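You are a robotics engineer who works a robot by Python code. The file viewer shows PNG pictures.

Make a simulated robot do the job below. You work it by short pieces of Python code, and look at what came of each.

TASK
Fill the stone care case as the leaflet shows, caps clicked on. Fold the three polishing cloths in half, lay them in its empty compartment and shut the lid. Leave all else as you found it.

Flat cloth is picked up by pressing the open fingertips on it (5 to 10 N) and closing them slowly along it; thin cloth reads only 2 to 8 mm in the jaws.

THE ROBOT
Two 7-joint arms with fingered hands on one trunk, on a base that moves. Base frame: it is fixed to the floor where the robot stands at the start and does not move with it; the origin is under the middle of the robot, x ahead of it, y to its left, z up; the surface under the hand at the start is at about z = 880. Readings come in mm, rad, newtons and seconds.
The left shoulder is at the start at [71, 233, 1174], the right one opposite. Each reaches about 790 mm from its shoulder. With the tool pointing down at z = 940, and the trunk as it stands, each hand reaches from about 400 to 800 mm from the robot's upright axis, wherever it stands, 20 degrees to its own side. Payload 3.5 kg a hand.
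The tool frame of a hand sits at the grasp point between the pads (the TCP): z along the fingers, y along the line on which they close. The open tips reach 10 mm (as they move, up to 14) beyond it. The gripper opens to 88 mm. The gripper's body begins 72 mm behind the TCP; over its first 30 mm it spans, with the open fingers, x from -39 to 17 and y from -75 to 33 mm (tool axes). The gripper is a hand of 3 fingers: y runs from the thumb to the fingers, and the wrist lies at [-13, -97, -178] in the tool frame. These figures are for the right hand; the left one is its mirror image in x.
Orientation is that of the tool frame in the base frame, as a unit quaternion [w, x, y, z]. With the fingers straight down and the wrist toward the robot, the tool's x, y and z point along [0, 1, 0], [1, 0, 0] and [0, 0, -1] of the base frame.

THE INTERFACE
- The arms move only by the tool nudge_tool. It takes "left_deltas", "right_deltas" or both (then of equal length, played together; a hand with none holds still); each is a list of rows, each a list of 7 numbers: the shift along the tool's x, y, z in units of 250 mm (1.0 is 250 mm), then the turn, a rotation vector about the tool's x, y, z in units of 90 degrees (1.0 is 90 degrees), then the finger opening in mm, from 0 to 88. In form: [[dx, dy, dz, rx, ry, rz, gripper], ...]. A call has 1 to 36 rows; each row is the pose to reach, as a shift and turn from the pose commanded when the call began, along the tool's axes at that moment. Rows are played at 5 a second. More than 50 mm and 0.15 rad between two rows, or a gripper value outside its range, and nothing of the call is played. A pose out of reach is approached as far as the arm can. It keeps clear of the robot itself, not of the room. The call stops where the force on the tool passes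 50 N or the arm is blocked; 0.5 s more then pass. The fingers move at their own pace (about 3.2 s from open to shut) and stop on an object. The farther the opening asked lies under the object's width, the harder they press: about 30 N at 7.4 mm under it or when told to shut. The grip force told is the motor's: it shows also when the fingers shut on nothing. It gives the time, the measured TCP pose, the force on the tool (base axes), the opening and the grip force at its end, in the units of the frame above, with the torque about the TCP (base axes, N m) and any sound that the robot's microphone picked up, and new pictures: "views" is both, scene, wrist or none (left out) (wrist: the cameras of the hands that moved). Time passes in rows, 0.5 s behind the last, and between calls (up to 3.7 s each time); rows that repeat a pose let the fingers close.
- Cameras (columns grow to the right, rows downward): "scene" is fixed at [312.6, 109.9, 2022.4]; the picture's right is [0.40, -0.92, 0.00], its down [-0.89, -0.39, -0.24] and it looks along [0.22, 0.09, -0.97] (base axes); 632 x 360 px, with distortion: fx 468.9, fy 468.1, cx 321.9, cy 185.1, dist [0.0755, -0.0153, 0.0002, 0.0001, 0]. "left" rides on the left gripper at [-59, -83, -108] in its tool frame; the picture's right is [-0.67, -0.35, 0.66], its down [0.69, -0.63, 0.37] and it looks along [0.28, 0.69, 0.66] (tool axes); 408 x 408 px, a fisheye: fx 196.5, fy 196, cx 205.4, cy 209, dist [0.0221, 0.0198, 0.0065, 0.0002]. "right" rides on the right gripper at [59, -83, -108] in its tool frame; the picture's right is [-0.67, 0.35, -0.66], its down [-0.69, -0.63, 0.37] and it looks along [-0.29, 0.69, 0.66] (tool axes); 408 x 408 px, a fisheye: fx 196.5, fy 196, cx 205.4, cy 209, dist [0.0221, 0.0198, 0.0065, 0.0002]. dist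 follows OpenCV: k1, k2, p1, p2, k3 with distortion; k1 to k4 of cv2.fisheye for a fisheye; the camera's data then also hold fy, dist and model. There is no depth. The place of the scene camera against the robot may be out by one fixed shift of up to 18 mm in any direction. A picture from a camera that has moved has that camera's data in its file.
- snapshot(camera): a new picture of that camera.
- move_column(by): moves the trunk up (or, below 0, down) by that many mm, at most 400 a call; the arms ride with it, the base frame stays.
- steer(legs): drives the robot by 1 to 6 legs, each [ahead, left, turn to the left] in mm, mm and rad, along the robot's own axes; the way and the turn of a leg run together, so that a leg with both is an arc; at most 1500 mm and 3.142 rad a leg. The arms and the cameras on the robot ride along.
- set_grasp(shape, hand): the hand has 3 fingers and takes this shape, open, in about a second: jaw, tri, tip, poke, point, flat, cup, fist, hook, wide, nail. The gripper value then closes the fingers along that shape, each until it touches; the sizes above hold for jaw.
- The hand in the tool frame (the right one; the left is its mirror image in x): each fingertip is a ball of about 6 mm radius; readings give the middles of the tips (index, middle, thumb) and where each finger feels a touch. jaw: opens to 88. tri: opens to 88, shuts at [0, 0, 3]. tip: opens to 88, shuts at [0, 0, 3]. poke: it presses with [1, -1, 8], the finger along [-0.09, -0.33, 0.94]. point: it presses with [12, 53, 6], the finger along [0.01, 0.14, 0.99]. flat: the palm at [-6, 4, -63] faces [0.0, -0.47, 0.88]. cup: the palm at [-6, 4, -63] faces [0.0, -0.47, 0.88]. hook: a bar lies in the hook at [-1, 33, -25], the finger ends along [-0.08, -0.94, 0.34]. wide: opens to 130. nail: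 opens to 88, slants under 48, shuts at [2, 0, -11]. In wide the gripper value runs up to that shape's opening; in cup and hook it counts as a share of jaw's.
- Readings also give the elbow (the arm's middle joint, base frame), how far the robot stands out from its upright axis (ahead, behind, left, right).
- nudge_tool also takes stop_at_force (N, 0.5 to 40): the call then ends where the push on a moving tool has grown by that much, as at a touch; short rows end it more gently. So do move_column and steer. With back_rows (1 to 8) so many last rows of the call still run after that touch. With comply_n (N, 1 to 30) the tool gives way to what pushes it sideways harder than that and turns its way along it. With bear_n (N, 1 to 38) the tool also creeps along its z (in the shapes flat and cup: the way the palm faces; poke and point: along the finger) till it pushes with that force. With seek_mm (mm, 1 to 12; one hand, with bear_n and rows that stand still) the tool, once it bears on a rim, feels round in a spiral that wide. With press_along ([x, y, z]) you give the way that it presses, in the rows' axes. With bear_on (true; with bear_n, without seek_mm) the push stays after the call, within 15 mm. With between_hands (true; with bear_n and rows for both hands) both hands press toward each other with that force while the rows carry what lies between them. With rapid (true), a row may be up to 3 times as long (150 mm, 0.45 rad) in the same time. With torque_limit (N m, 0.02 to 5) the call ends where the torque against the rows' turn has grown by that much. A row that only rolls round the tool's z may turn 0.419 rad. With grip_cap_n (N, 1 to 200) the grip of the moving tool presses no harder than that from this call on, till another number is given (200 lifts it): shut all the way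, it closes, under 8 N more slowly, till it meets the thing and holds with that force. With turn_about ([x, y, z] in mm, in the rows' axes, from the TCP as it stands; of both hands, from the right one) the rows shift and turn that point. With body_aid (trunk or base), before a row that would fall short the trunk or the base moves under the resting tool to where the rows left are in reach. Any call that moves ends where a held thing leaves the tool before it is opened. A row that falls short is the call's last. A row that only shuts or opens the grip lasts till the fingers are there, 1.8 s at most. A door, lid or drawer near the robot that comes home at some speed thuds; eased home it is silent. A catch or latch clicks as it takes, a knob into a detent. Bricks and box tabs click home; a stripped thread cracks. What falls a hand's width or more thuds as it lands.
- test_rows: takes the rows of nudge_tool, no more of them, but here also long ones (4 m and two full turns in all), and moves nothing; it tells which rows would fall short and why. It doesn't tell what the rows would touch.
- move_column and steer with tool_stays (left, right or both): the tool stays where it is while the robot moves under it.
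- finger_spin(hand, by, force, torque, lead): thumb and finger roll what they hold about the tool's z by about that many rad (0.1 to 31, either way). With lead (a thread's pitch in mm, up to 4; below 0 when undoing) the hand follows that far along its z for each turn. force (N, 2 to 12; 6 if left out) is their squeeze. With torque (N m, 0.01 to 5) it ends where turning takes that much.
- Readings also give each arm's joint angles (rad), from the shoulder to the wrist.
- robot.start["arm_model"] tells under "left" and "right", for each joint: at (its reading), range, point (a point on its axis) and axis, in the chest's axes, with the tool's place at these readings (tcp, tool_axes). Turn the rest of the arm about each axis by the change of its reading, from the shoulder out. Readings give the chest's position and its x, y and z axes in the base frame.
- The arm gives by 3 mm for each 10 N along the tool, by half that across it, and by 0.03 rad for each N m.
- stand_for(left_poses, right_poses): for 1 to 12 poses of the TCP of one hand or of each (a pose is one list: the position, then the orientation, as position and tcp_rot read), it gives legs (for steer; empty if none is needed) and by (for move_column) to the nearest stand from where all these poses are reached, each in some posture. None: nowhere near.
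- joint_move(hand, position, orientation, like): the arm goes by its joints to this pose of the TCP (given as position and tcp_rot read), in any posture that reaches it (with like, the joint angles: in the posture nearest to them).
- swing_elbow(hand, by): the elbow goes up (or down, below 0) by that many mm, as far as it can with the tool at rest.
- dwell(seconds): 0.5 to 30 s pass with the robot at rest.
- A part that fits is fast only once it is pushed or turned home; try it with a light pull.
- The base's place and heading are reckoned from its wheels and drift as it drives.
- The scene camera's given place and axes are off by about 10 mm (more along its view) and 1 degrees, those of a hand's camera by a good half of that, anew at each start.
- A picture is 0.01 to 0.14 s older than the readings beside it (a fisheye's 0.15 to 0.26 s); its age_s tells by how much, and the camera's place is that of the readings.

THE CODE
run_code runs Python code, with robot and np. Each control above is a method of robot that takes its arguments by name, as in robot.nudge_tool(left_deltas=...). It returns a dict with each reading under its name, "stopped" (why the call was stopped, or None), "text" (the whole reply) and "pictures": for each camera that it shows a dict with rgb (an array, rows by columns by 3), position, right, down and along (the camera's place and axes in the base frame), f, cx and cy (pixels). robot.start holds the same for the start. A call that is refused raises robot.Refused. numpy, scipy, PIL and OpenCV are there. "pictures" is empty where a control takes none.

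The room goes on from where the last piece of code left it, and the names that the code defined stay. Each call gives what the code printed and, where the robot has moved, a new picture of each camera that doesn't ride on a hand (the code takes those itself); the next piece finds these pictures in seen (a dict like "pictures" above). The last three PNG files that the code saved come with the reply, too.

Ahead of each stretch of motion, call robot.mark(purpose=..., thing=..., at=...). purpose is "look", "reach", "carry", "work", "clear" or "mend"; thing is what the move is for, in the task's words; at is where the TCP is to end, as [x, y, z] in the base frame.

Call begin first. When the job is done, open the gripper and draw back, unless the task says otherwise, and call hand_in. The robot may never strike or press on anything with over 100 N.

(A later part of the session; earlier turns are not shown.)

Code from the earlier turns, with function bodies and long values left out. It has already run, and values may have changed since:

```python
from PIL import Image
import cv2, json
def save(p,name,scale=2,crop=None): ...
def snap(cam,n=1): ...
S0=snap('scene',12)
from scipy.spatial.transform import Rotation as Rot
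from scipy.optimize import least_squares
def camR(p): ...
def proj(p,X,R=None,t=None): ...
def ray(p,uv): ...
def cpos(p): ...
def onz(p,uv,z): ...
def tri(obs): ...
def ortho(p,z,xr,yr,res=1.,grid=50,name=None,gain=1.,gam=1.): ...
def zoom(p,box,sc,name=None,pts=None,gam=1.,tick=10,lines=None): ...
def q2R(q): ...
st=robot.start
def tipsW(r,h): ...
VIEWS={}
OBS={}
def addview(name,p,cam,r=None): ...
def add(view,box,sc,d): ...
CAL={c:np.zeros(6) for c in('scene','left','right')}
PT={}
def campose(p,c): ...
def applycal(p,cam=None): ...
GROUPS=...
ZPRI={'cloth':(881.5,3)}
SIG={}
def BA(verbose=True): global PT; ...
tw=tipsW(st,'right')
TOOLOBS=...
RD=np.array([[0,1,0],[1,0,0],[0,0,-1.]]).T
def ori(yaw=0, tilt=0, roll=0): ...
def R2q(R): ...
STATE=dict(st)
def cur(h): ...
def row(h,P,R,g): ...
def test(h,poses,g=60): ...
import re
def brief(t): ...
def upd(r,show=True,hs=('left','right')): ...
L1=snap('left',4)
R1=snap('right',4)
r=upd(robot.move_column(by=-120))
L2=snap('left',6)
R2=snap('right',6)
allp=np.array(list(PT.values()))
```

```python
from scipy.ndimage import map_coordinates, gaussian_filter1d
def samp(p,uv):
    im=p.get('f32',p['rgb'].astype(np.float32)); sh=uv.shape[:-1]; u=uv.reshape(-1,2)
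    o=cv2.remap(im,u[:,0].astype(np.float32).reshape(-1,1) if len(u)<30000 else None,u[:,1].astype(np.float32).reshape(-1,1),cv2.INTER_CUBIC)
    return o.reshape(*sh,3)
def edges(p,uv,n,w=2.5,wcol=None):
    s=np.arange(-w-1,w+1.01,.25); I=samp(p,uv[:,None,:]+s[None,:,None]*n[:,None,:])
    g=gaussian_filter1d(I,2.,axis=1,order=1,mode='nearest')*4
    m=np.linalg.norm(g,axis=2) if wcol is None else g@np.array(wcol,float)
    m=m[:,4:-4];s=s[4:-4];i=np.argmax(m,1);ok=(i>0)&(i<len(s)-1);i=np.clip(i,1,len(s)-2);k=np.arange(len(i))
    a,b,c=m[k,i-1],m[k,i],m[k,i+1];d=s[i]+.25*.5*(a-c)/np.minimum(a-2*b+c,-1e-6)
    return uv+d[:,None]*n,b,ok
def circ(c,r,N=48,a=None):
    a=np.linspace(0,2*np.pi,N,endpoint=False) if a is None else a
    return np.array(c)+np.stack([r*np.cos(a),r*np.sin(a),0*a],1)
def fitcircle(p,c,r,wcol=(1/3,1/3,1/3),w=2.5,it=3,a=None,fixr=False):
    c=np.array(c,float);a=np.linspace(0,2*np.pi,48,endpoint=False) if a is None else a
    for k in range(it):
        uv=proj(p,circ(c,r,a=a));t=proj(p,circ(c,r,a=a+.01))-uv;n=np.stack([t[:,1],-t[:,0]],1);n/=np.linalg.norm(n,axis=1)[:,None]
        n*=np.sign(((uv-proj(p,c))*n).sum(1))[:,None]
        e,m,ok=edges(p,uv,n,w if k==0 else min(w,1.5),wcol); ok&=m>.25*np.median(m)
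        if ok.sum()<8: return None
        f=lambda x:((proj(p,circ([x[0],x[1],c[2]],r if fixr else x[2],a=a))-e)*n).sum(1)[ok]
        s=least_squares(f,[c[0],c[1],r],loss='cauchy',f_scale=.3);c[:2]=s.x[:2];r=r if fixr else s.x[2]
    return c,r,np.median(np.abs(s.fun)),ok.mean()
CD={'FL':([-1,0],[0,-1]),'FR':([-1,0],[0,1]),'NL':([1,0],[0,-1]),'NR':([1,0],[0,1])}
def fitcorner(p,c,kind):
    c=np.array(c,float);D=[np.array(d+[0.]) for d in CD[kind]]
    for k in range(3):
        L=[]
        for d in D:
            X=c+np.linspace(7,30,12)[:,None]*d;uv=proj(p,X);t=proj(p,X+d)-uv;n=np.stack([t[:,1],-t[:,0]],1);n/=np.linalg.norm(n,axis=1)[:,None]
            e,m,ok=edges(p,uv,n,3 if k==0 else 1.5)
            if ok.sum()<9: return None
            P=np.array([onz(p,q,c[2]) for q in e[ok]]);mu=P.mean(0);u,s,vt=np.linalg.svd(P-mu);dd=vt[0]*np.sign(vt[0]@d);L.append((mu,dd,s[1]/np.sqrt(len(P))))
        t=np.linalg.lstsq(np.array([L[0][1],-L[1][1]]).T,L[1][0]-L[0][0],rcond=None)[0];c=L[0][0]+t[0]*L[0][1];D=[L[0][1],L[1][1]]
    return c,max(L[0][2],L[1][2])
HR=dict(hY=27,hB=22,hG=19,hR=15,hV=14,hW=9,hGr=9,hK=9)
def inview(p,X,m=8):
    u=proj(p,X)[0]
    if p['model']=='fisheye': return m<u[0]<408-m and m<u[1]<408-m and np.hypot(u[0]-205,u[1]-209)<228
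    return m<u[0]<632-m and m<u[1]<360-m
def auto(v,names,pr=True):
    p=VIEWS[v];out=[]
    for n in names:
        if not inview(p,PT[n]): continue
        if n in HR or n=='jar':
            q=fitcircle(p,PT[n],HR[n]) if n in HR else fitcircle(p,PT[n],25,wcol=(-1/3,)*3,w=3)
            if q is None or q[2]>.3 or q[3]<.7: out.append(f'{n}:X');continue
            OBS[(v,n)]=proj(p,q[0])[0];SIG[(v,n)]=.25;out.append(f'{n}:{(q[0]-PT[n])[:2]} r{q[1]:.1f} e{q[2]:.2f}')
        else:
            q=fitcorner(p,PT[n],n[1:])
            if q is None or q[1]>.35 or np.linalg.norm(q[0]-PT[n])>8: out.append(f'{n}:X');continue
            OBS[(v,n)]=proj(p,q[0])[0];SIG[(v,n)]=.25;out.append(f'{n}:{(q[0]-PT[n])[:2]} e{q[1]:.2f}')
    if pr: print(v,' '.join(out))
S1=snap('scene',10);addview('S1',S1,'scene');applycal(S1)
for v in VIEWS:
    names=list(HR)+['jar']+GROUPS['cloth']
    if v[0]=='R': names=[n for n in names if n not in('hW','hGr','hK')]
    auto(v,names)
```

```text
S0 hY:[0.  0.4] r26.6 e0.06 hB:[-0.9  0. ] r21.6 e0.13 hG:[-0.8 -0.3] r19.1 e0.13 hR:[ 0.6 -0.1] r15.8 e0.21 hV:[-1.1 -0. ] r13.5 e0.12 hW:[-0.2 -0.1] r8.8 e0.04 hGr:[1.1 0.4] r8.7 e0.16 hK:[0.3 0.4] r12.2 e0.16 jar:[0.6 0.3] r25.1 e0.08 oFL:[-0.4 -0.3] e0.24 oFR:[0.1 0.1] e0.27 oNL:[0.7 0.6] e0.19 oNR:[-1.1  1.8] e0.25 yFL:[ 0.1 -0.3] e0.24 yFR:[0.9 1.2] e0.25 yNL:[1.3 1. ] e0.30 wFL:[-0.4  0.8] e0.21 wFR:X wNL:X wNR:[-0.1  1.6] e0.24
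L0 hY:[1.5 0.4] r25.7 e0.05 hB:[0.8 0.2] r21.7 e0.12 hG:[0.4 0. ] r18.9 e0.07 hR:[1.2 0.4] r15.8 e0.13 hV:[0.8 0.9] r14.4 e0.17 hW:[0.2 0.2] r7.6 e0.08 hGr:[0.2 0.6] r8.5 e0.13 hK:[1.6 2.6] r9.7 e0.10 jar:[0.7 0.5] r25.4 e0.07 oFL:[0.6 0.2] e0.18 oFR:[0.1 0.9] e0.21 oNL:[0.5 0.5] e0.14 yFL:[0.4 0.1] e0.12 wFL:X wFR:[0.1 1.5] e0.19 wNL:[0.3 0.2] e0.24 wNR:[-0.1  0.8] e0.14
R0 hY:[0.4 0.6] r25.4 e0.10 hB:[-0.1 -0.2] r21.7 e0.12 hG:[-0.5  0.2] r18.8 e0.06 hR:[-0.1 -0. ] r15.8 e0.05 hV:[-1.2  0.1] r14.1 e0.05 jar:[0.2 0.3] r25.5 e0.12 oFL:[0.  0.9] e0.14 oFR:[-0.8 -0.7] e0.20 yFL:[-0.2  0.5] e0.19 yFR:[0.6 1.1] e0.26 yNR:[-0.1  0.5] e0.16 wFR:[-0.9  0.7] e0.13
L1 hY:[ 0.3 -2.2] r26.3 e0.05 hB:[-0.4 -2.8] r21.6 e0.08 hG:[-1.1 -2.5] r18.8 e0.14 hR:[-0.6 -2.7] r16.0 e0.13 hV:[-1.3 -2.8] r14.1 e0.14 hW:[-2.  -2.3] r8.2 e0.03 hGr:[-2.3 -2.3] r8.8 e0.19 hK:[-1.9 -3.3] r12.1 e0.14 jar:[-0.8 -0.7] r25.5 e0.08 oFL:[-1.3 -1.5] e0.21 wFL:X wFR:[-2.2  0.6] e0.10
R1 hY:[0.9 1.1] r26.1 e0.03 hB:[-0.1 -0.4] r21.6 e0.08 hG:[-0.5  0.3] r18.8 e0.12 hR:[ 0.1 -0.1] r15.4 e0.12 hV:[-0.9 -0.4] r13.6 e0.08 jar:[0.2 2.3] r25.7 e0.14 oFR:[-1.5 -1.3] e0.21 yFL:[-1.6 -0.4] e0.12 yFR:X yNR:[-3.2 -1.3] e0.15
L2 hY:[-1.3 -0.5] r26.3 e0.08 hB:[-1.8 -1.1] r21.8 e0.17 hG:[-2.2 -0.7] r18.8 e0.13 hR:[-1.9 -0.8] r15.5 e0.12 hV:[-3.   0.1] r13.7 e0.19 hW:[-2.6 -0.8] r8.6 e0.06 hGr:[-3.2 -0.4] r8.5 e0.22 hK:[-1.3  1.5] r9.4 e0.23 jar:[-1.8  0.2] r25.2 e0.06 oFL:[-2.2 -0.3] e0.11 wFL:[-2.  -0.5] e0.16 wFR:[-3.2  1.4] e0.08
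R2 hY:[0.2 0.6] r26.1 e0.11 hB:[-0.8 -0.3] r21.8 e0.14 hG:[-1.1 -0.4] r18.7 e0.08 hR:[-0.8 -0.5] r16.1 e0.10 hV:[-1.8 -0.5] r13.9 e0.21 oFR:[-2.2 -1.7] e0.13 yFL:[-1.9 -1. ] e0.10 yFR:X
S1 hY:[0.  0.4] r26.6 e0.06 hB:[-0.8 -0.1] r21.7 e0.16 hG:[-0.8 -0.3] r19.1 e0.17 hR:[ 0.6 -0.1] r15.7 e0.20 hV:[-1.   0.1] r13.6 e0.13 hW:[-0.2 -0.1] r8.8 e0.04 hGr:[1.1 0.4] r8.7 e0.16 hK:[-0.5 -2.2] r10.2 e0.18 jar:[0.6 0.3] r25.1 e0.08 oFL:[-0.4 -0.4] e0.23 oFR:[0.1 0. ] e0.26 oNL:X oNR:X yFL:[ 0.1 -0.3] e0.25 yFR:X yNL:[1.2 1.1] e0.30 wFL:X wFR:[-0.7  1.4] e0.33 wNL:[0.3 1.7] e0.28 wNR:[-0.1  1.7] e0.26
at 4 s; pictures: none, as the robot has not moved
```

```python
HR.update(hY=26.2,hB=21.7,hG=18.9,hR=15.7,hV=13.9,hW=8.6,hGr=8.6,hK=12.3)
for v in VIEWS: VIEWS[v]['ep']=0 if v in('S0','S1','L0','R0') else 1
EP=1; EPO={0:np.zeros(3)}
def epT(e,o,R,t):
    Rz=Rot.from_rotvec([0,0,o[2]]).as_matrix();c=np.array([80,60,0.]);return Rz@R,Rz@(t-c)+c+[o[0],o[1],0]
def applycal(p,cam=None):
    cam=cam or p['cam'];R,t=campose(p,CAL[cam]);e=0 if cam=='scene' else p.get('ep',EP)
    if e in EPO: R,t=epT(e,EPO[e],R,t)
    p['R'],p['t']=R,t;return p
from scipy.sparse import lil_matrix
def BA(verbose=()):
    names=sorted({k for v,k in OBS});X0=[]
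    for n in names:
        o=[(VIEWS[v],uv) for (v,k),uv in OBS.items() if k==n]
        X0.append(PT[n] if n in PT else tri(o)[0] if len(o)>1 else onz(o[0][0],o[0][1],900))
    idx={n:i for i,n in enumerate(names)};cams=list(CAL);vs=list(VIEWS);eps=list(EPO)
    byv={v:([idx[k] for (vv,k) in OBS if vv==v],np.array([uv for (vv,k),uv in OBS.items() if vv==v]),np.array([SIG.get((vv,k),.6)*(1.6 if k in('hGr','hK','hV') else 1) for (vv,k) in OBS if vv==v])) for v in vs}
    hv=[v for v in vs if VIEWS[v]['cam']!='scene' and len(byv[v][0])];R0s={v:camR(VIEWS[v]) for v in vs}
    n1=18+3*len(eps);n2=n1+6*len(hv)
    def unpack(x): return {c:x[6*i:6*i+6] for i,c in enumerate(cams)},{e:x[18+3*i:21+3*i] for i,e in enumerate(eps)},x[n1:n2].reshape(-1,6),x[n2:].reshape(-1,3)
    def pose(v,C,O,E):
        p=VIEWS[v];c=C[p['cam']]
        if v in hv: c=c+E[hv.index(v)]
        R,t=R0s[v]@Rot.from_rotvec(c[:3]).as_matrix(),p['position']+R0s[v]@c[3:]
        e=0 if p['cam']=='scene' else p.get('ep',EP)
        return epT(e,O[e],R,t) if e in O else (R,t)
    def f(x):
        C,O,E,X=unpack(x);r=[]
        for v in vs:
            ii,uv,sg=byv[v]
            if len(ii): r.append(((proj(VIEWS[v],X[ii],*pose(v,C,O,E))-uv)/sg[:,None]).ravel())
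        for v,P,uv,sg in TOOLOBS:
            p=VIEWS[v];c=C[p['cam']]
            r.append((proj(p,P,R0s[v]@Rot.from_rotvec(c[:3]).as_matrix(),p['position']+R0s[v]@c[3:])[0]-uv)/sg)
        for c in cams: r.append(C[c]/([.012]*3+[10,10,14] if c=='scene' else [.007]*3+[3.5]*3))
        for e in eps: r.append(O[e]/[3,3,.004])
        r.append((E/np.array([.002]*3+[.6]*3)).ravel())
        for g,m in GROUPS.items():
            z=np.array([X[idx[n],2] for n in m if n in idx]); r.append((z-z.mean())/.3)
            if g in ZPRI: r.append([(z.mean()-ZPRI[g][0])/ZPRI[g][1]])
        r.append(((X-np.array(X0))/300).ravel())
        return np.concatenate(r)
    x0=np.concatenate([CAL[c] for c in cams]+[EPO[e] for e in eps]+[np.zeros(6*len(hv)),np.ravel(X0)])
    s=least_squares(f,x0,loss='soft_l1',f_scale=2,x_scale='jac',max_nfev=15)
    C,O,E,X=unpack(s.x)
    for c in cams: CAL[c]=C[c].copy()
    for e in eps: EPO[e]=O[e].copy()
    PT.update({n:X[i].copy() for n,i in idx.items()})
    for v in vs: VIEWS[v]['R'],VIEWS[v]['t']=pose(v,C,O,E)
    sd=np.sqrt(np.diag(np.linalg.pinv(s.jac.T@s.jac)))
    for i,c in enumerate(cams): print(c,np.degrees(C[c][:3]).round(2).tolist(),C[c][3:],'sd',np.degrees(sd[6*i:6*i+3]).round(2).tolist(),sd[6*i+3:6*i+6])
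    print('epochs',{e:(o[:2].round(1).tolist(),round(np.degrees(o[2]),2)) for e,o in EPO.items()},'view errs max',np.degrees(np.abs(E[:,:3]).max()).round(2),np.abs(E[:,3:]).max().round(2))
    for n in names:
        e={v:np.round(proj(VIEWS[v],PT[n])[0]-uv,1).tolist() for (v,k),uv in OBS.items() if k==n}
        big={v:q for v,q in e.items() if np.hypot(*q)>.9}
        if verbose is True or n in verbose or big: print(n,PT[n],'sd',sd[n2+3*idx[n]:][:3],len(e),big)
for v in VIEWS:
    if v[0]!='R': auto(v,['hK'],False)
add('L2',(100,0),4,dict(capB=(358,933),tipB=(472,655),cFLt=(873,727),lidL=(328,270),hin1=(712,423),blk1=(442,950)))
add('R2',(0,0),4,dict(tipB=(359,110),hin1=(561,316),hin2=(924,701),sw1=(1186,216),sw2=(1075,83),cFLt=(153,279)))
BA(True)
```

```text
scene [0.72, 0.79, -0.05] [14.   1.4 -4.4] sd [0.27, 0.25, 0.24] [4.5 4.7 4.4]
left [-0.09, 0.24, 0.01] [ 0.3 -1.7 -2.6] sd [0.22, 0.2, 0.19] [2.4 2.  2. ]
right [-0.21, 0.26, -0.29] [-2.5  1.9 -2.4] sd [0.21, 0.2, 0.2] [1.7 1.8 2.1]
epochs {0: ([-2.9, -0.2], np.float64(-0.06))} view errs max 0.09 0.45
blk1 [736.4 339.2 902.3] sd [3.6 3.4 3.6] 4 {}
blk2 [615.7 381.9 902.3] sd [3.4 3.5 3.7] 1 {}
blk3 [626.8 420.9 902.3] sd [3.5 3.7 3.7] 1 {}
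blk4 [750.9 378.5 902.3] sd [3.8 3.6 3.7] 1 {}
cFLb [641.7 126.2 879. ] sd [2.8 2.4 3.6] 3 {}
cFLt [641.1 126.9 935. ] sd [2.4 2.2 2.5] 5 {'R2': [-1.0, 0.4]}
cFRb [ 640.3 -341.5  881.5] sd [3.7 3.2 6.5] 2 {}
capB [793.4 387.8 894.7] sd [3.8 3.6 3.2] 4 {}
capG [401.9 572.6 894.7] sd [3.7 4.3 3.2] 2 {}
capR [358.9 660.4 894.7] sd [4.1 4.9 3.2] 2 {}
hB [780.   -0.3 911. ] sd [2.5 2.1 2.3] 8 {}
hG [719.3  87.5 911. ] sd [2.4 2.1 2.3] 8 {}
hGr [672.6  38.7 911. ] sd [2.2 2.  2.3] 6 {}
hK [673.   -5.2 911. ] sd [2.2 1.9 2.3] 6 {'L0': [0.9, -0.5]}
hR [719.4  35.8 910.9] sd [2.3 2.  2.3] 8 {}
hV [718.9 -12.1 910.9] sd [2.3 1.9 2.3] 8 {}
hW [672.7  82.4 911. ] sd [2.3 2.  2.3] 6 {}
hY [780.3  75.5 911.1] sd [2.6 2.2 2.3] 8 {}
hin1 [831.2  42.1 936.7] sd [3.  2.3 2.6] 5 {}
hin2 [ 831.1 -256.9  936.7] sd [3.1 2.4 2.6] 4 {}
jar [681.3 231.5 941.4] sd [2.6 2.5 2.4] 7 {}
lidL [ 869.6  127.5 1123.4] sd [3.4 2.6 2.4] 4 {'S0': [-0.6, -1.5], 'L0': [0.5, 1.4], 'L2': [1.1, -1.0]}
lidR [ 866.9 -340.9 1123.3] sd [3.  2.7 2.5] 3 {'L0': [-0.4, -1.1]}
oFL [609.3 176.5 880.5] sd [2.4 2.2 2.4] 6 {}
oFR [597.9 -72.8 880.2] sd [2.  1.7 2.4] 6 {}
oNL [357.  190.3 880.4] sd [2.5 2.4 2.4] 2 {}
oNR [345.9 -58.8 880.4] sd [2.1 1.9 2.4] 1 {}
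sGr [723.1 368.2 948.6] sd [4.1 3.8 5.3] 2 {}
sK [648.5 395.3 948.6] sd [3.6 3.7 5.4] 1 {}
sW [684.9 382.3 948.6] sd [3.7 3.6 5.4] 1 {}
sill [ 900.9   28.2 1167.5] sd [3.  2.5 2.6] 3 {}
sw1 [ 906.9 -136.  1198.4] sd [2.8 2.4 2.5] 3 {}
sw2 [ 908.4  -51.2 1198.6] sd [2.8 2.4 2.5] 3 {}
tipB [817.6 222.9 953.2] sd [3.3 2.8 2.7] 5 {}
tipG [429.8 505.4 956.5] sd [3.4 4.4 4.4] 2 {}
tipR [800.2 301.9 955.4] sd [3.6 3.3 3.3] 3 {}
vial [877.6 430.7 943.6] sd [4.3 4.1 3.9] 2 {}
wFL [605.6 461.  880.4] sd [3.2 3.6 2.4] 3 {}
wFR [602.8 210.9 880.3] sd [2.5 2.4 2.4] 5 {}
wNL [352.6 465.9 880.4] sd [3.3 3.6 2.4] 2 {}
wNR [350.2 216.1 880.4] sd [2.5 2.5 2.4] 3 {}
yFL [603.7 -97.4 880.5] sd [2.  1.7 2.4] 6 {}
yFR [ 603.4 -345.6  880.4] sd [2.3 2.2 2.4] 2 {}
yNL [351.7 -94.6 880.3] sd [2.1 1.8 2.4] 3 {}
yNR [ 350.5 -343.9  880.4] sd [2.3 2.3 2.4] 2 {}
at 4 s; pictures: none, as the robot has not moved
```

```python
from scipy.spatial.transform import Slerp
GR={'left':88.,'right':88.}
def plan(h,wps,step=40,rstep=.13,blend=30,ease=True,n=None):
    # wps: list of (P,R or None,g or None); corners are rounded by `blend` mm
    p0,R0_=cur(h);P=[p0];Rs=[R0_];G=[GR[h]]
    for w in wps:
        P.append(np.array(w[0],float));Rs.append(Rs[-1] if len(w)<2 or w[1] is None else w[1]);G.append(G[-1] if len(w)<3 or w[2] is None else w[2])
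    P=np.array(P);RR=Rot.from_matrix(Rs);seg=np.maximum(np.maximum(np.linalg.norm(np.diff(P,axis=0),axis=1),(RR[:-1].inv()*RR[1:]).magnitude()*step/rstep),1e-3)
    S=np.r_[0,np.cumsum(seg)];L=S[-1];sl=Slerp(S,RR)
    def pos(s):
        for i in range(1,len(P)-1):
            b=min(blend,seg[i-1]*.5,seg[i]*.5)
            if b>0 and abs(s-S[i])<b:
                t=(s-S[i]+b)/(2*b);A=P[i]+(P[i-1]-P[i])*b/seg[i-1];B=P[i]+(P[i+1]-P[i])*b/seg[i]
                return (1-t)**2*A+2*t*(1-t)*P[i]+t*t*B
        return np.array([np.interp(s,S,P[:,k]) for k in range(3)])
    N=n or max(1,int(np.ceil(L/step+(2 if ease and L>15 else 0))))
    w=np.ones(N)
    if ease and N>=3:
        w[0]=.5;w[-1]=.3
        if N>=4:w[-2]=.7
    ss=np.clip(np.cumsum(w)/w.sum()*L,0,L)
    return [(pos(s),sl([s]).as_matrix()[0],float(np.interp(s,S,G))) for s in ss]
def rows(h,pl): return [row(h,*q) for q in pl]
def go(h,wps,step=40,rstep=.13,blend=30,ease=True,n=None,hold=0,check=True,g=None,**kw):
    pl=plan(h,wps,step,rstep,blend,ease,n)
    if g is not None: pl=[(a,b,g) for a,b,c in pl]
    pl+= [pl[-1]]*hold;rw=rows(h,pl)
    if check:
        t=robot.test_rows(**{h+'_deltas':rw})['text']
        if not t.startswith('every row'): print('NOT RUN:',t);return None
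    r=robot.nudge_tool(**{h+'_deltas':rw},**kw);GR[h]=pl[-1][2];upd(r,hs=(h,));return r
def grip(h,g,n=1,**kw):
    r=robot.nudge_tool(**{h+'_deltas':[[0,0,0,0,0,0,g]]*n},**kw);GR[h]=g;upd(r,hs=(h,));print('  tips',r[h+'_fingertips']);return r
def look(name,h='left',n=5):
    p=snap(h,n);addview(name,p,h,STATE);p['ep']=EP;applycal(p);return p
def mark(pu,th,at): robot.mark(purpose=pu,thing=th,at=[float(a) for a in at])
mark('reach','yellow jar',[681,231,934])
go('left',[([672,230,1020],ori(12),76),([681,231,978],ori(15),72)])
L3=look('L3')
zoom(L3,(120,0,408,400),4,'a.png',pts=proj(L3,np.array(list(PT.values()))),gam=.7,tick=20)
auto('L3',list(HR)+['jar','oFL','wFR'])
```

```text
t 6.3 stopped None
left [681.7, 231.7, 977.5] [0.0, 0.609, 0.793, 0.001] F [-0.5, -1.6, 0.7] gap 72.9 grip 0.1 elb [443.0, 470.0, 1128.0]
  | left joints allow a turn about the tool's z of: [2.094, -1.396]
L3 hY:[2.  0.6] r26.7 e0.12 hB:[1.6 1.5] r21.3 e0.12 hG:[2.6 0.4] r18.5 e0.09 hR:[2.6 0.9] r15.4 e0.08 hW:[2.8 0.3] r9.2 e0.09 jar:[ 2.  -0.6] r25.3 e0.21 oFL:[ 3.  -0.2] e0.09 wFR:X
at 6 s; pictures: scene, a.png
```

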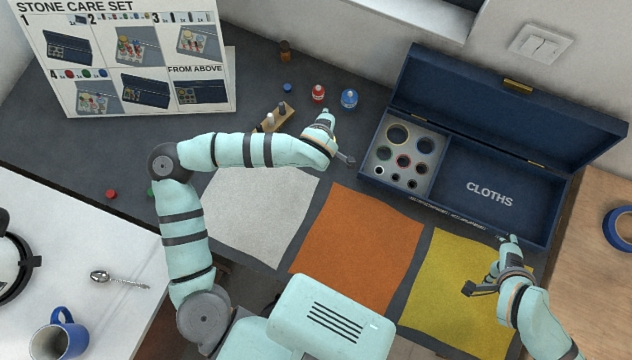

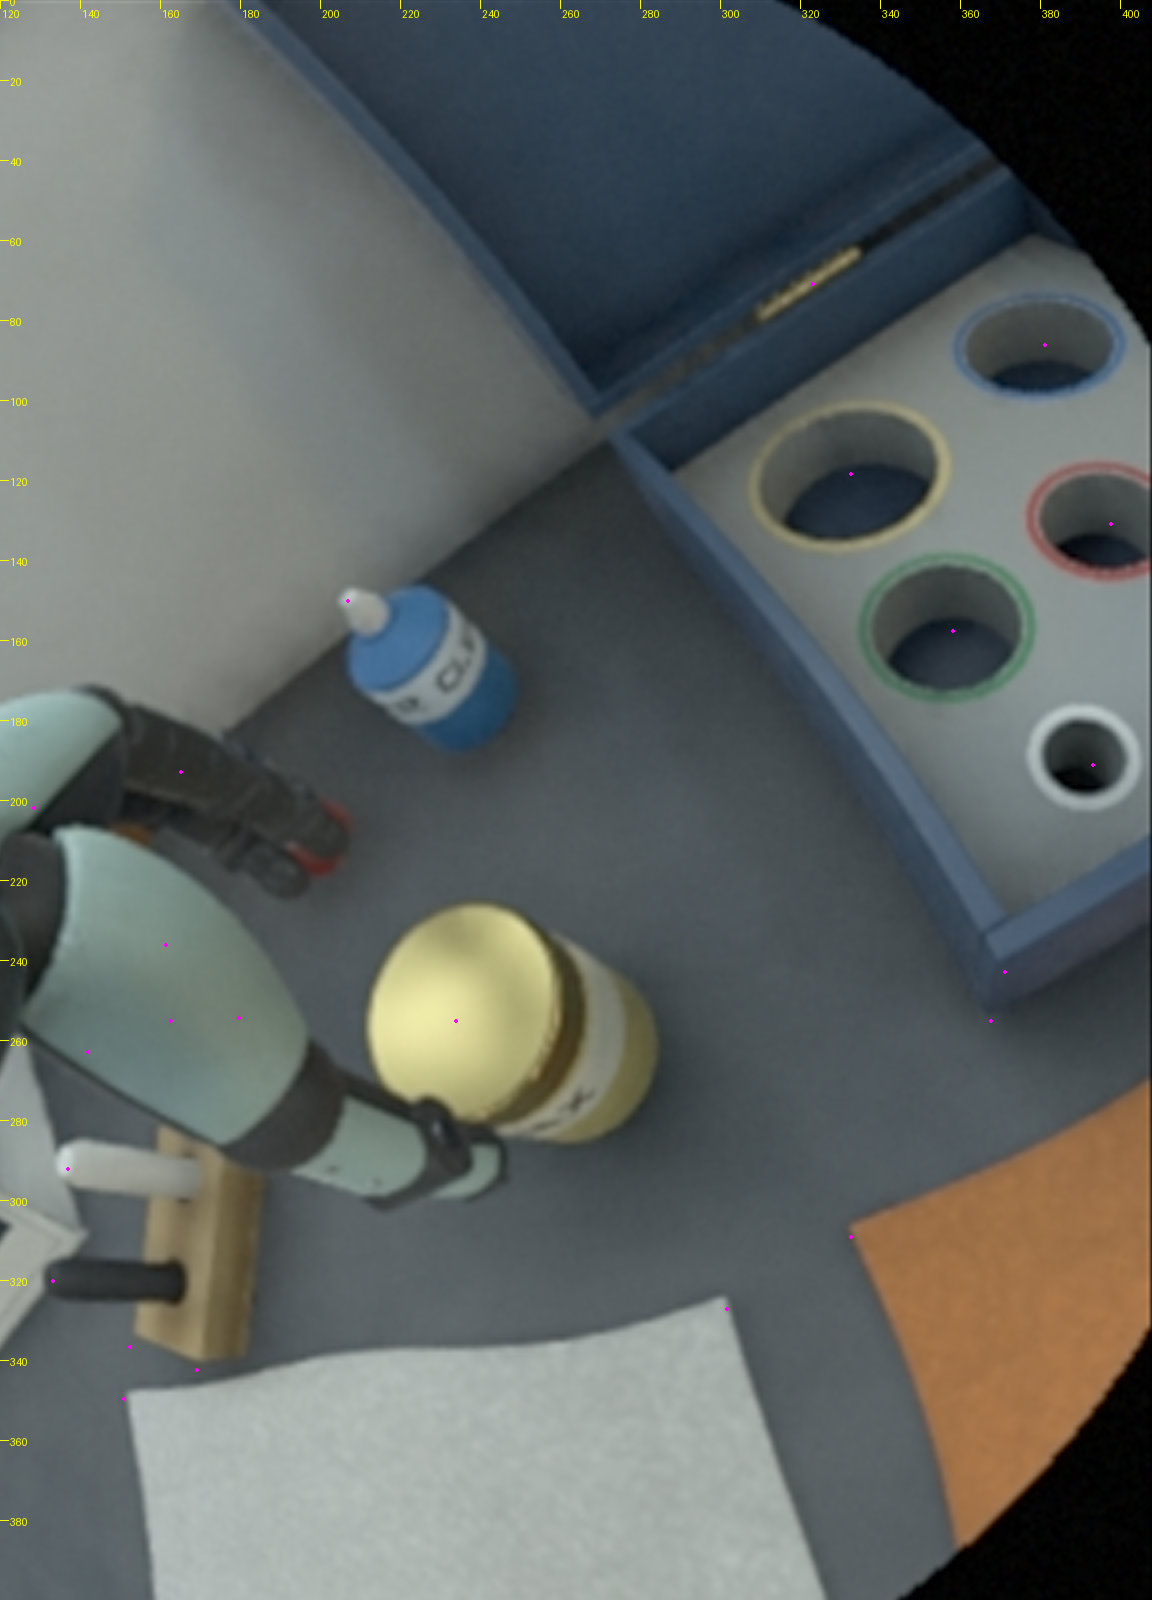

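```python
add('L3',(120,0),4,dict(hin1=(810,284),tipB=(347,597),wFL=(126,1391),wFR=(727,1296),sK=(49,1277),sW=(61,1163),blk2=(203,1360),blk3=(134,1333),cFLt=(995,958)))
BA(['jar','hY','hB','hG','hR','hV','hW','tipB','sK','sW','oFL'])
print(STATE['robot x, y, heading'],STATE['left_fingertips'])
p=L3;print(fitcircle(p,PT['jar'],25,wcol=(-1/3,)*3,w=3))
c=PT['jar']
zoom(L3,(200,215,300,300),12,'a.png',gam=.7,lines=[proj(L3,circ([c[0],c[1],z],r,64)) for z,r in((c[2],25.3),(881,24.5))])
```

```text
scene [0.89, 0.81, -0.06] [ 10.9   2.3 -10.8] sd [0.24, 0.22, 0.21] [4.2 4.4 3. ]
left [-0.03, 0.16, -0.02] [-2.3  0.2 -2.7] sd [0.17, 0.15, 0.17] [2.  1.6 1.7]
right [-0.16, 0.29, -0.27] [-2.3  1.3 -3.1] sd [0.18, 0.18, 0.18] [1.7 1.8 2.1]
epochs {0: ([-3.4, -0.7], np.float64(-0.06))} view errs max 0.08 0.55
blk1 [740.1 344.4 899.2] sd [2.6 2.1 2.6] 4 {'R0': [-0.4, 0.9]}
cFLt [643.  129.7 933.7] sd [1.8 1.6 2.4] 6 {'R2': [-0.9, 0.5]}
hB [782.8   1.5 909.6] sd [1.9 1.6 2.3] 9 {}
hG [721.8  89.8 909.7] sd [1.8 1.6 2.3] 9 {}
hK [675.   -3.5 909.7] sd [1.8 1.6 2.3] 6 {'L0': [0.9, -0.5]}
hR [721.9  37.8 909.6] sd [1.8 1.5 2.3] 9 {}
hV [721.4 -10.5 909.6] sd [1.8 1.6 2.3] 8 {}
hW [674.8  84.7 909.7] sd [1.8 1.5 2.3] 7 {}
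hY [783.3  77.8 909.9] sd [1.9 1.6 2.3] 9 {}
jar [683.1 235.  940.5] sd [1.9 1.7 2.3] 8 {}
lidL [ 872.8  130.2 1124. ] sd [2.8 2.  2.4] 4 {'S0': [-0.6, -1.6], 'L0': [0.5, 1.4], 'L2': [1.2, -1.0]}
lidR [ 869.8 -341.7 1123.9] sd [2.7 2.3 2.4] 3 {'L0': [-0.4, -1.1]}
oFL [610.9 179.6 878.7] sd [1.8 1.6 2.3] 7 {}
sK [648.5 398.5 951.5] sd [2.3 2.4 2.5] 2 {}
sW [685.7 386.5 951.5] sd [2.3 2.4 2.5] 2 {}
tipB [820.7 226.3 952.8] sd [2.6 1.9 2.6] 6 {}
[85.9, 63.4, -0.002] [[-5.7, 42.9, 4.0], [9.3, 41.7, 3.0], [0.8, -41.2, 3.4]]
(array([682.9, 235. , 940.5]), np.float64(25.692547258272775), np.float64(0.21320354451670437), np.float64(0.8125))
at 6 s; pictures: a.png
```

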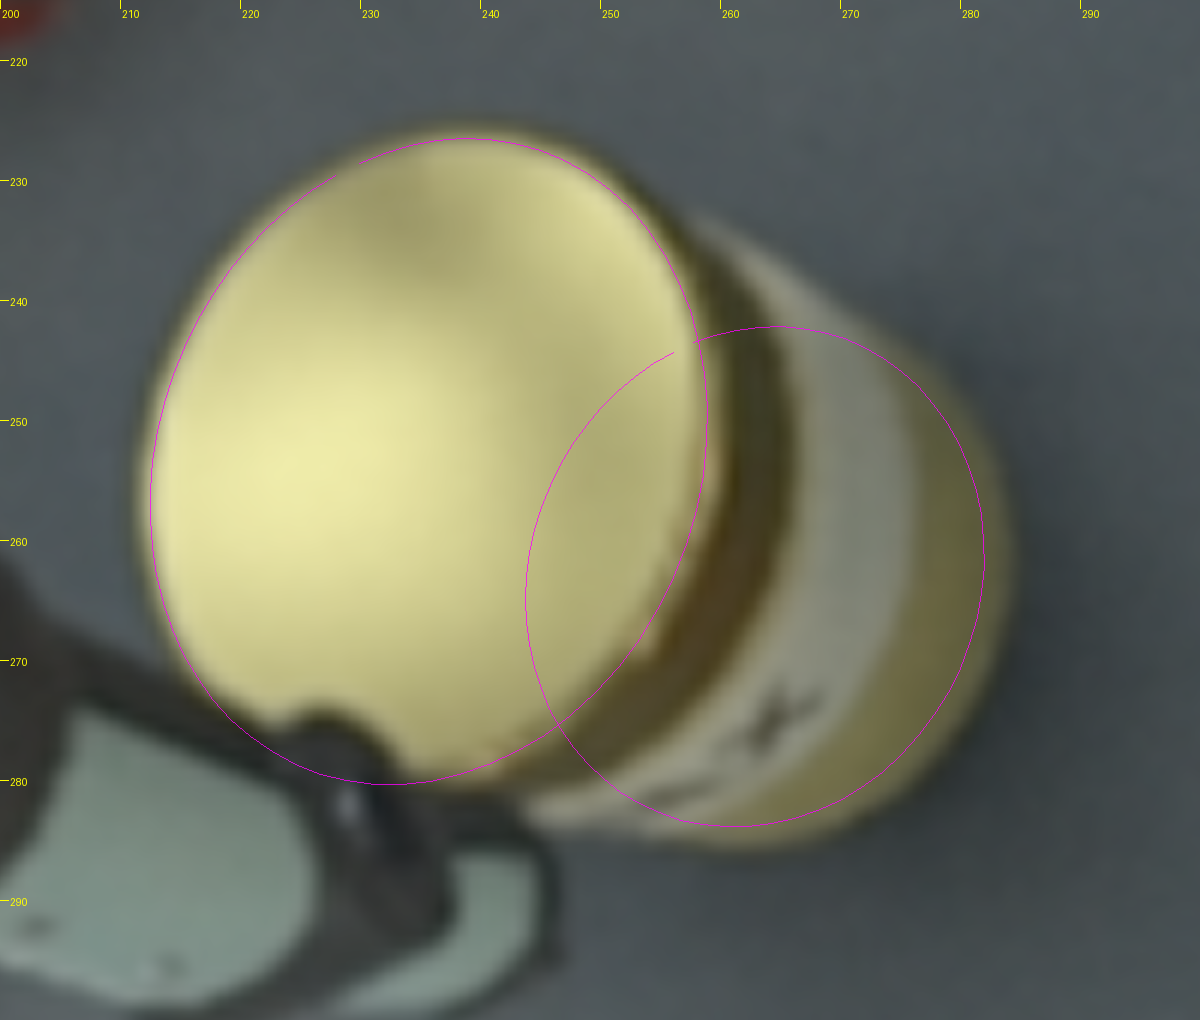

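```python
go('left',[([683.2,234.2,936],ori(15),68)],step=25)
L4=look('L4')
r=grip('left',0,2,grip_cap_n=15); print(r['text'])
L5=look('L5')
for p in(L4,L5): print(fitcircle(p,PT['jar'],25.5,wcol=(-1/3,)*3,w=3))
I=Image.new('RGB',(1600,800));I.paste(zoom(L4,(160,190,280,310),800/120,gam=.7),(0,0));I.paste(zoom(L5,(160,190,280,310),800/120,gam=.7,pts=proj(L5,tipsW(STATE,'left'))),(800,0));I.save('a.png')
```

```text
t 7.4 stopped None
left [683.0, 233.6, 935.7] [0.0, 0.609, 0.793, 0.001] F [-0.4, -1.0, 0.1] gap 68.0 grip 0.1 elb [447.0, 475.0, 1108.0]
  | left joints allow a turn about the tool's z of: [2.269, -1.396]
t 9.2 stopped None
left [683.2, 234.0, 935.5] [0.0, 0.609, 0.793, 0.001] F [-0.2, -0.8, 1.4] gap 44.3 grip 14.6 elb [447.0, 475.0, 1107.0]
  | left_mean force: [-0.11, -0.96, 0.57]
  | left_touch: [[-4.5, 26.0, 3.6], [7.7, 25.0, 4.0], [-0.4, -23.7, 2.6]]
  | right_mean force: [-2.17, -3.88, 0.27]
  | left joints allow a turn about the tool's z of: [2.269, -1.396]
  tips [[-6.8, 29.7, 2.8], [9.0, 29.5, 2.9], [0.1, -28.4, 1.7]]
time_s: 9.2
left_position: [683.2, 234.0, 935.5]
left_tcp_rot: [0.0, 0.609, 0.793, 0.001]
left_ft_force: [-0.2, -0.8, 1.4]
left_mean force: [-0.11, -0.96, 0.57]
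left_ft_torque: [0.03, -0.22, 0.22]
left_finger_gap: 44.3
left_grip_force: 14.6
left_shape: jaw
left_fingertips: [[-6.8, 29.7, 2.8], [9.0, 29.5, 2.9], [0.1, -28.4, 1.7]]
left_touch: [[-4.5, 26.0, 3.6], [7.7, 25.0, 4.0], [-0.4, -23.7, 2.6]]
left_joint angles: [1.923, 1.161, -1.316, 1.908, 1.745, -1.808, 2.032]
left_elbow: [447.0, 475.0, 1107.0]
right_position: [545.4, -201.2, 1051.0]
right_tcp_rot: [0.0, 0.709, 0.705, 0.0]
right_ft_force: [-2.1, -3.9, 0.4]
right_mean force: [-2.17, -3.88, 0.27]
right_ft_torque: [0.53, -0.23, 0.17]
right_finger_gap: 87.8
right_grip_force: 0.0
right_shape: jaw
right_fingertips: [[5.0, 50.1, 1.4], [-9.2, 49.8, 2.7], [-0.4, -50.2, 1.3]]
right_joint angles: [1.963, 1.756, -0.977, 2.236, -2.058, 1.817, -2.705]
right_elbow: [291.0, -438.0, 1138.0]
left joints allow a turn about the tool's z of: [2.269, -1.396]
trunk travel left (down, up): [-114.0, 341.0]
robot x, y, heading: [85.8, 63.4, -0.002]
stands out: [650.0, 260.0, 470.0, 570.0]
chest position: [151.3, 66.8, 1025.7]
chest axes: [[0.9529, -0.0041, -0.3034], [0.0044, 1.0, 0.0004], [0.3034, -0.0018, 0.9529]]
(array([682.9, 233.3, 940.5]), np.float64(24.31700284167496), np.float64(0.21708144939670082), np.float64(0.6666666666666666))
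(array([684.8, 235. , 940.5]), np.float64(24.822203816574742), np.float64(0.16380572184475858), np.float64(0.625))
at 9 s; pictures: scene, a.png
```

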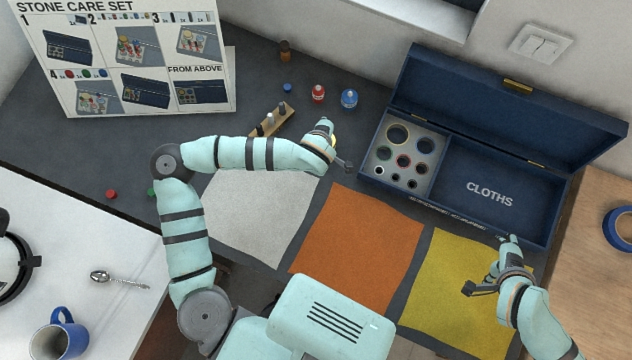

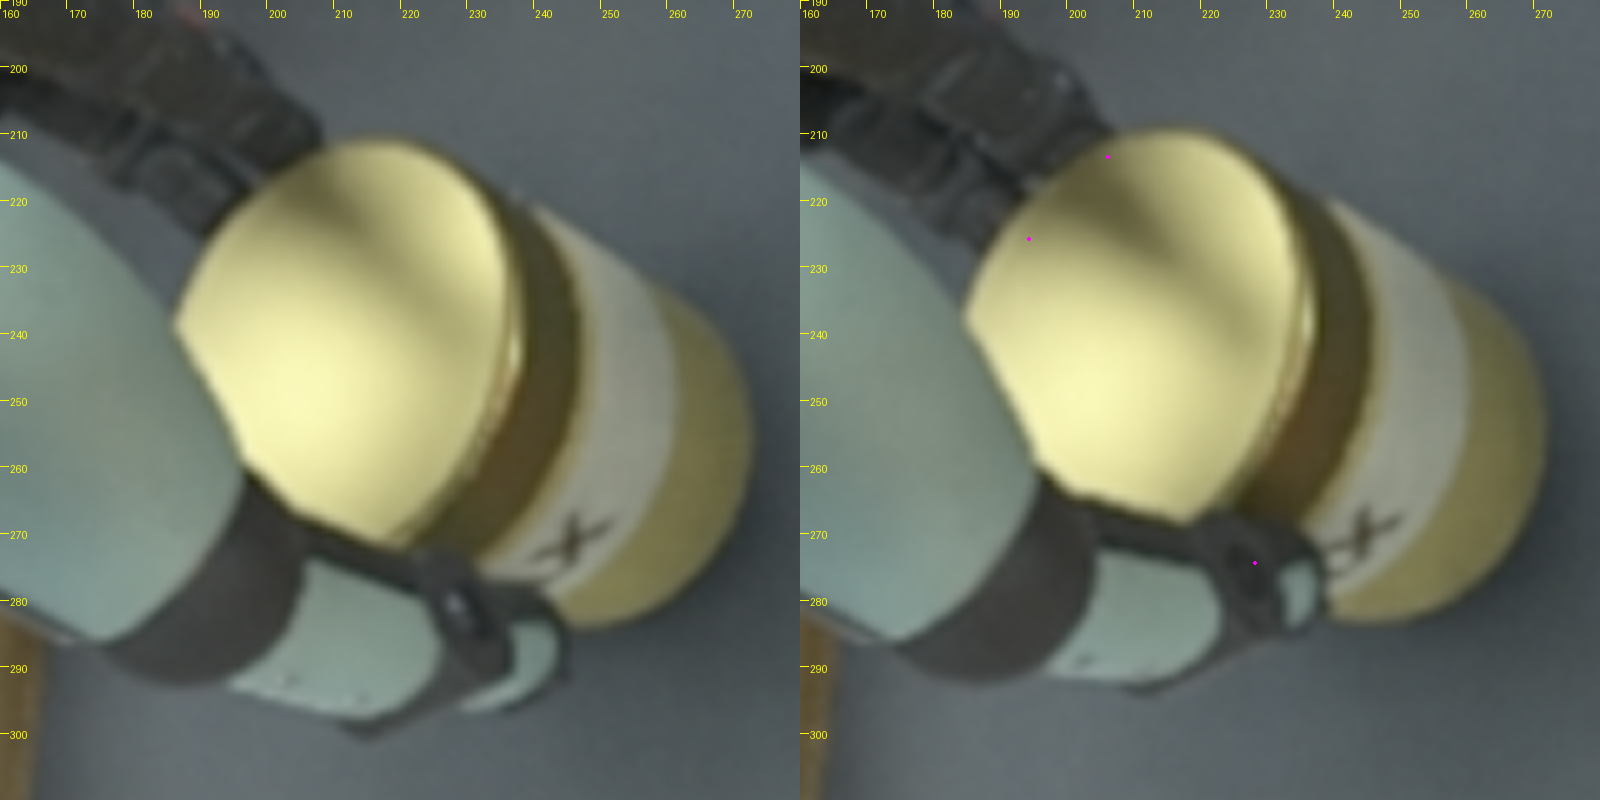

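```python
def incenter(h='left'):
    T=np.array(STATE[h+'_fingertips'])[:,:2];A=2*(T[1:]-T[0]);b=(T[1:]**2).sum(1)-(T[0]**2).sum();c=np.linalg.solve(A,b);return c,np.linalg.norm(T[0]-c)
print(incenter())
off=np.array([.6,1.3,0]);Rp=ori(-25);T=PT['hY']-Rp@off
mark('carry','yellow jar',[T[0],T[1],942])
go('left',[([690,226,1015],ori(10)),([T[0]-4,T[1]+6,1015],Rp),([T[0],T[1],974],Rp)],blend=35)
L6=look('L6')
print(incenter())
zoom(L6,(130,60,408,400),5,'a.png',pts=proj(L6,np.array([PT[n] for n in HR])),gam=.7,tick=20,lines=[proj(L6,circ(PT['hY'],26.5,64))])
auto('L6',[n for n in HR if n!='hY']+['oFL','oFR','yFL'])
```

```text
(array([0.7, 1.1]), np.float64(29.5426214652658))
t 11.8 stopped None
left [782.3, 77.2, 973.2] [0.001, 0.843, 0.537, -0.001] F [-0.1, -0.9, -0.6] gap 43.3 grip 14.8 elb [509.0, 336.0, 1077.0]
  | left_touch: [[-6.6, 26.2, 4.6], [7.9, 24.2, 4.1], [0.3, -24.6, 2.7]]
  | left joints allow a turn about the tool's z of: [0.873, -1.222]
(array([-1.8,  0.8]), np.float64(29.29776497751012))
L6 hB:[0.7 1.4] r21.5 e0.06 hG:[1.  0.9] r18.7 e0.07 hR:[0.9 1.1] r15.7 e0.07 hV:[1.3 1.5] r13.6 e0.05 hW:[1.  1.2] r9.3 e0.08 hGr:[1.1 1.1] r8.8 e0.06 hK:[0.7 1.4] r12.3 e0.04
at 12 s; pictures: scene, a.png
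```

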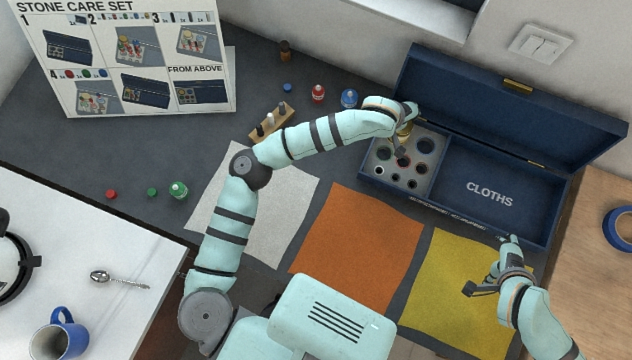

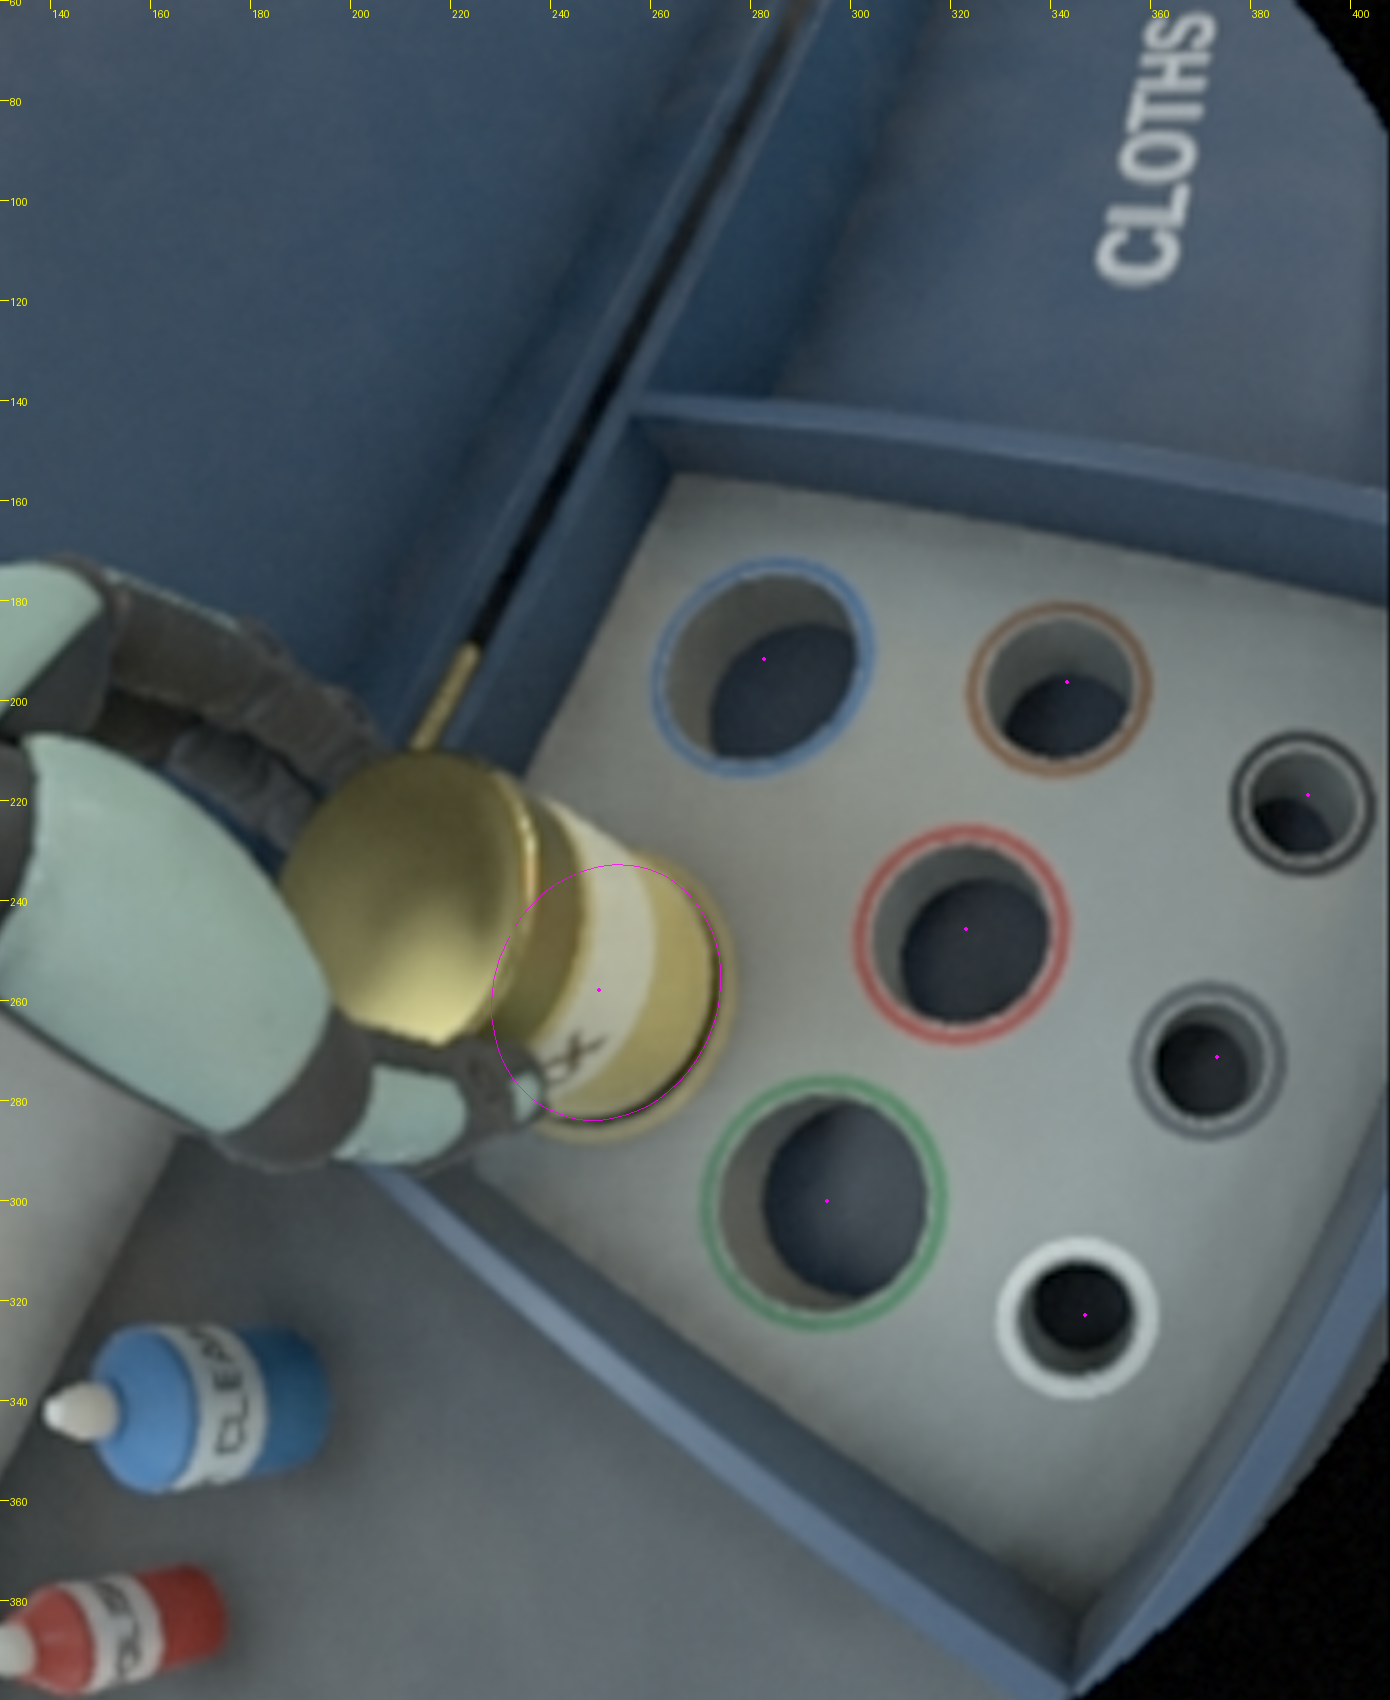

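```python
add('L6',(130,60),5,dict(tipB=(49,1412)))
BA(['jar','hY','hB','hG','hR','hV','hW','hGr','hK','tipB','sK','sW','oFL'])
for p in(L4,L5): applycal(p)
def totool(p,X): return p['tR'].T@(np.array(X)-p['tp'])
def toworld(p,x): return p['tp']+p['tR']@np.array(x)
for p in (L3,L4,L5):
    q=fitcircle(p,PT['jar'],25.3,wcol=(-1/3,)*3,w=3);print(q,totool(p,q[0]))
zoom(L6,(190,200,290,300),12,'a.png',gam=.7,lines=[proj(L6,circ(PT['hY'],26.5,64))])
zoom(L5,(170,200,290,300),12,'b.png',gam=.7,lines=[proj(L5,circ([*q[0][:2],z],r,64)) for z,r in((PT['jar'][2],25.3),(879,25.3))])
```

```text
scene [1.03, 0.83, -0.11] [ 11.1   4.4 -10.6] sd [0.22, 0.2, 0.2] [4.  4.  2.8]
left [-0.04, 0.07, -0.06] [-1.7 -0.7 -2.1] sd [0.16, 0.13, 0.16] [1.7 1.3 1.6]
right [-0.14, 0.31, -0.28] [-1.9  1.  -2. ] sd [0.18, 0.18, 0.17] [1.6 1.5 1.8]
epochs {0: ([-3.4, -0.8], np.float64(-0.05))} view errs max 0.09 0.54
cFLt [644.2 129.3 933.2] sd [1.4 1.3 2.3] 6 {'R2': [-0.9, 0.5]}
hB [784.3   1.3 909.1] sd [1.5 1.4 2.1] 10 {}
hG [723.1  89.5 909.2] sd [1.4 1.3 2.1] 10 {}
hGr [676.   40.4 909.1] sd [1.3 1.2 2.1] 7 {}
hK [676.2  -3.7 909.3] sd [1.3 1.2 2.1] 7 {'L0': [0.9, -0.4]}
hR [723.2  37.5 909.1] sd [1.4 1.3 2.1] 10 {}
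hV [723.  -10.7 909. ] sd [1.4 1.3 2.1] 9 {}
hW [676.1  84.4 909.2] sd [1.3 1.2 2.1] 8 {}
hY [784.7  77.6 909.4] sd [1.5 1.4 2.1] 9 {}
jar [684.3 234.7 940. ] sd [1.6 1.4 2.2] 8 {}
lidL [ 874.   129.9 1123.8] sd [2.7 1.9 2.4] 4 {'S0': [-0.6, -1.6], 'L0': [0.5, 1.4], 'L2': [1.2, -0.9]}
lidR [ 871.2 -342.2 1123.7] sd [2.4 2.1 2.4] 3 {'L0': [-0.4, -1.2]}
oFL [612.1 179.3 878.2] sd [1.5 1.3 2.2] 7 {}
sK [649.4 398.3 951.2] sd [2.1 2.3 2.4] 2 {}
sW [686.7 386.4 951.3] sd [2.1 2.3 2.4] 2 {}
tipB [823.2 226.4 951.9] sd [2.1 1.8 2.3] 7 {}
(array([684.1, 234.8, 940. ]), np.float64(25.755344593659068), np.float64(0.2084829748338781), np.float64(0.8125)) [ 2.3  3.1 37.5]
(array([684., 233., 940.]), np.float64(24.38079820637096), np.float64(0.20115672243773108), np.float64(0.6666666666666666)) [-0.8  0.8 -4.3]
(array([685.9, 234.7, 940. ]), np.float64(24.904656124280624), np.float64(0.17696249347300674), np.float64(0.625)) [-0.   2.8 -4.5]
at 12 s; pictures: a.png, b.png
```

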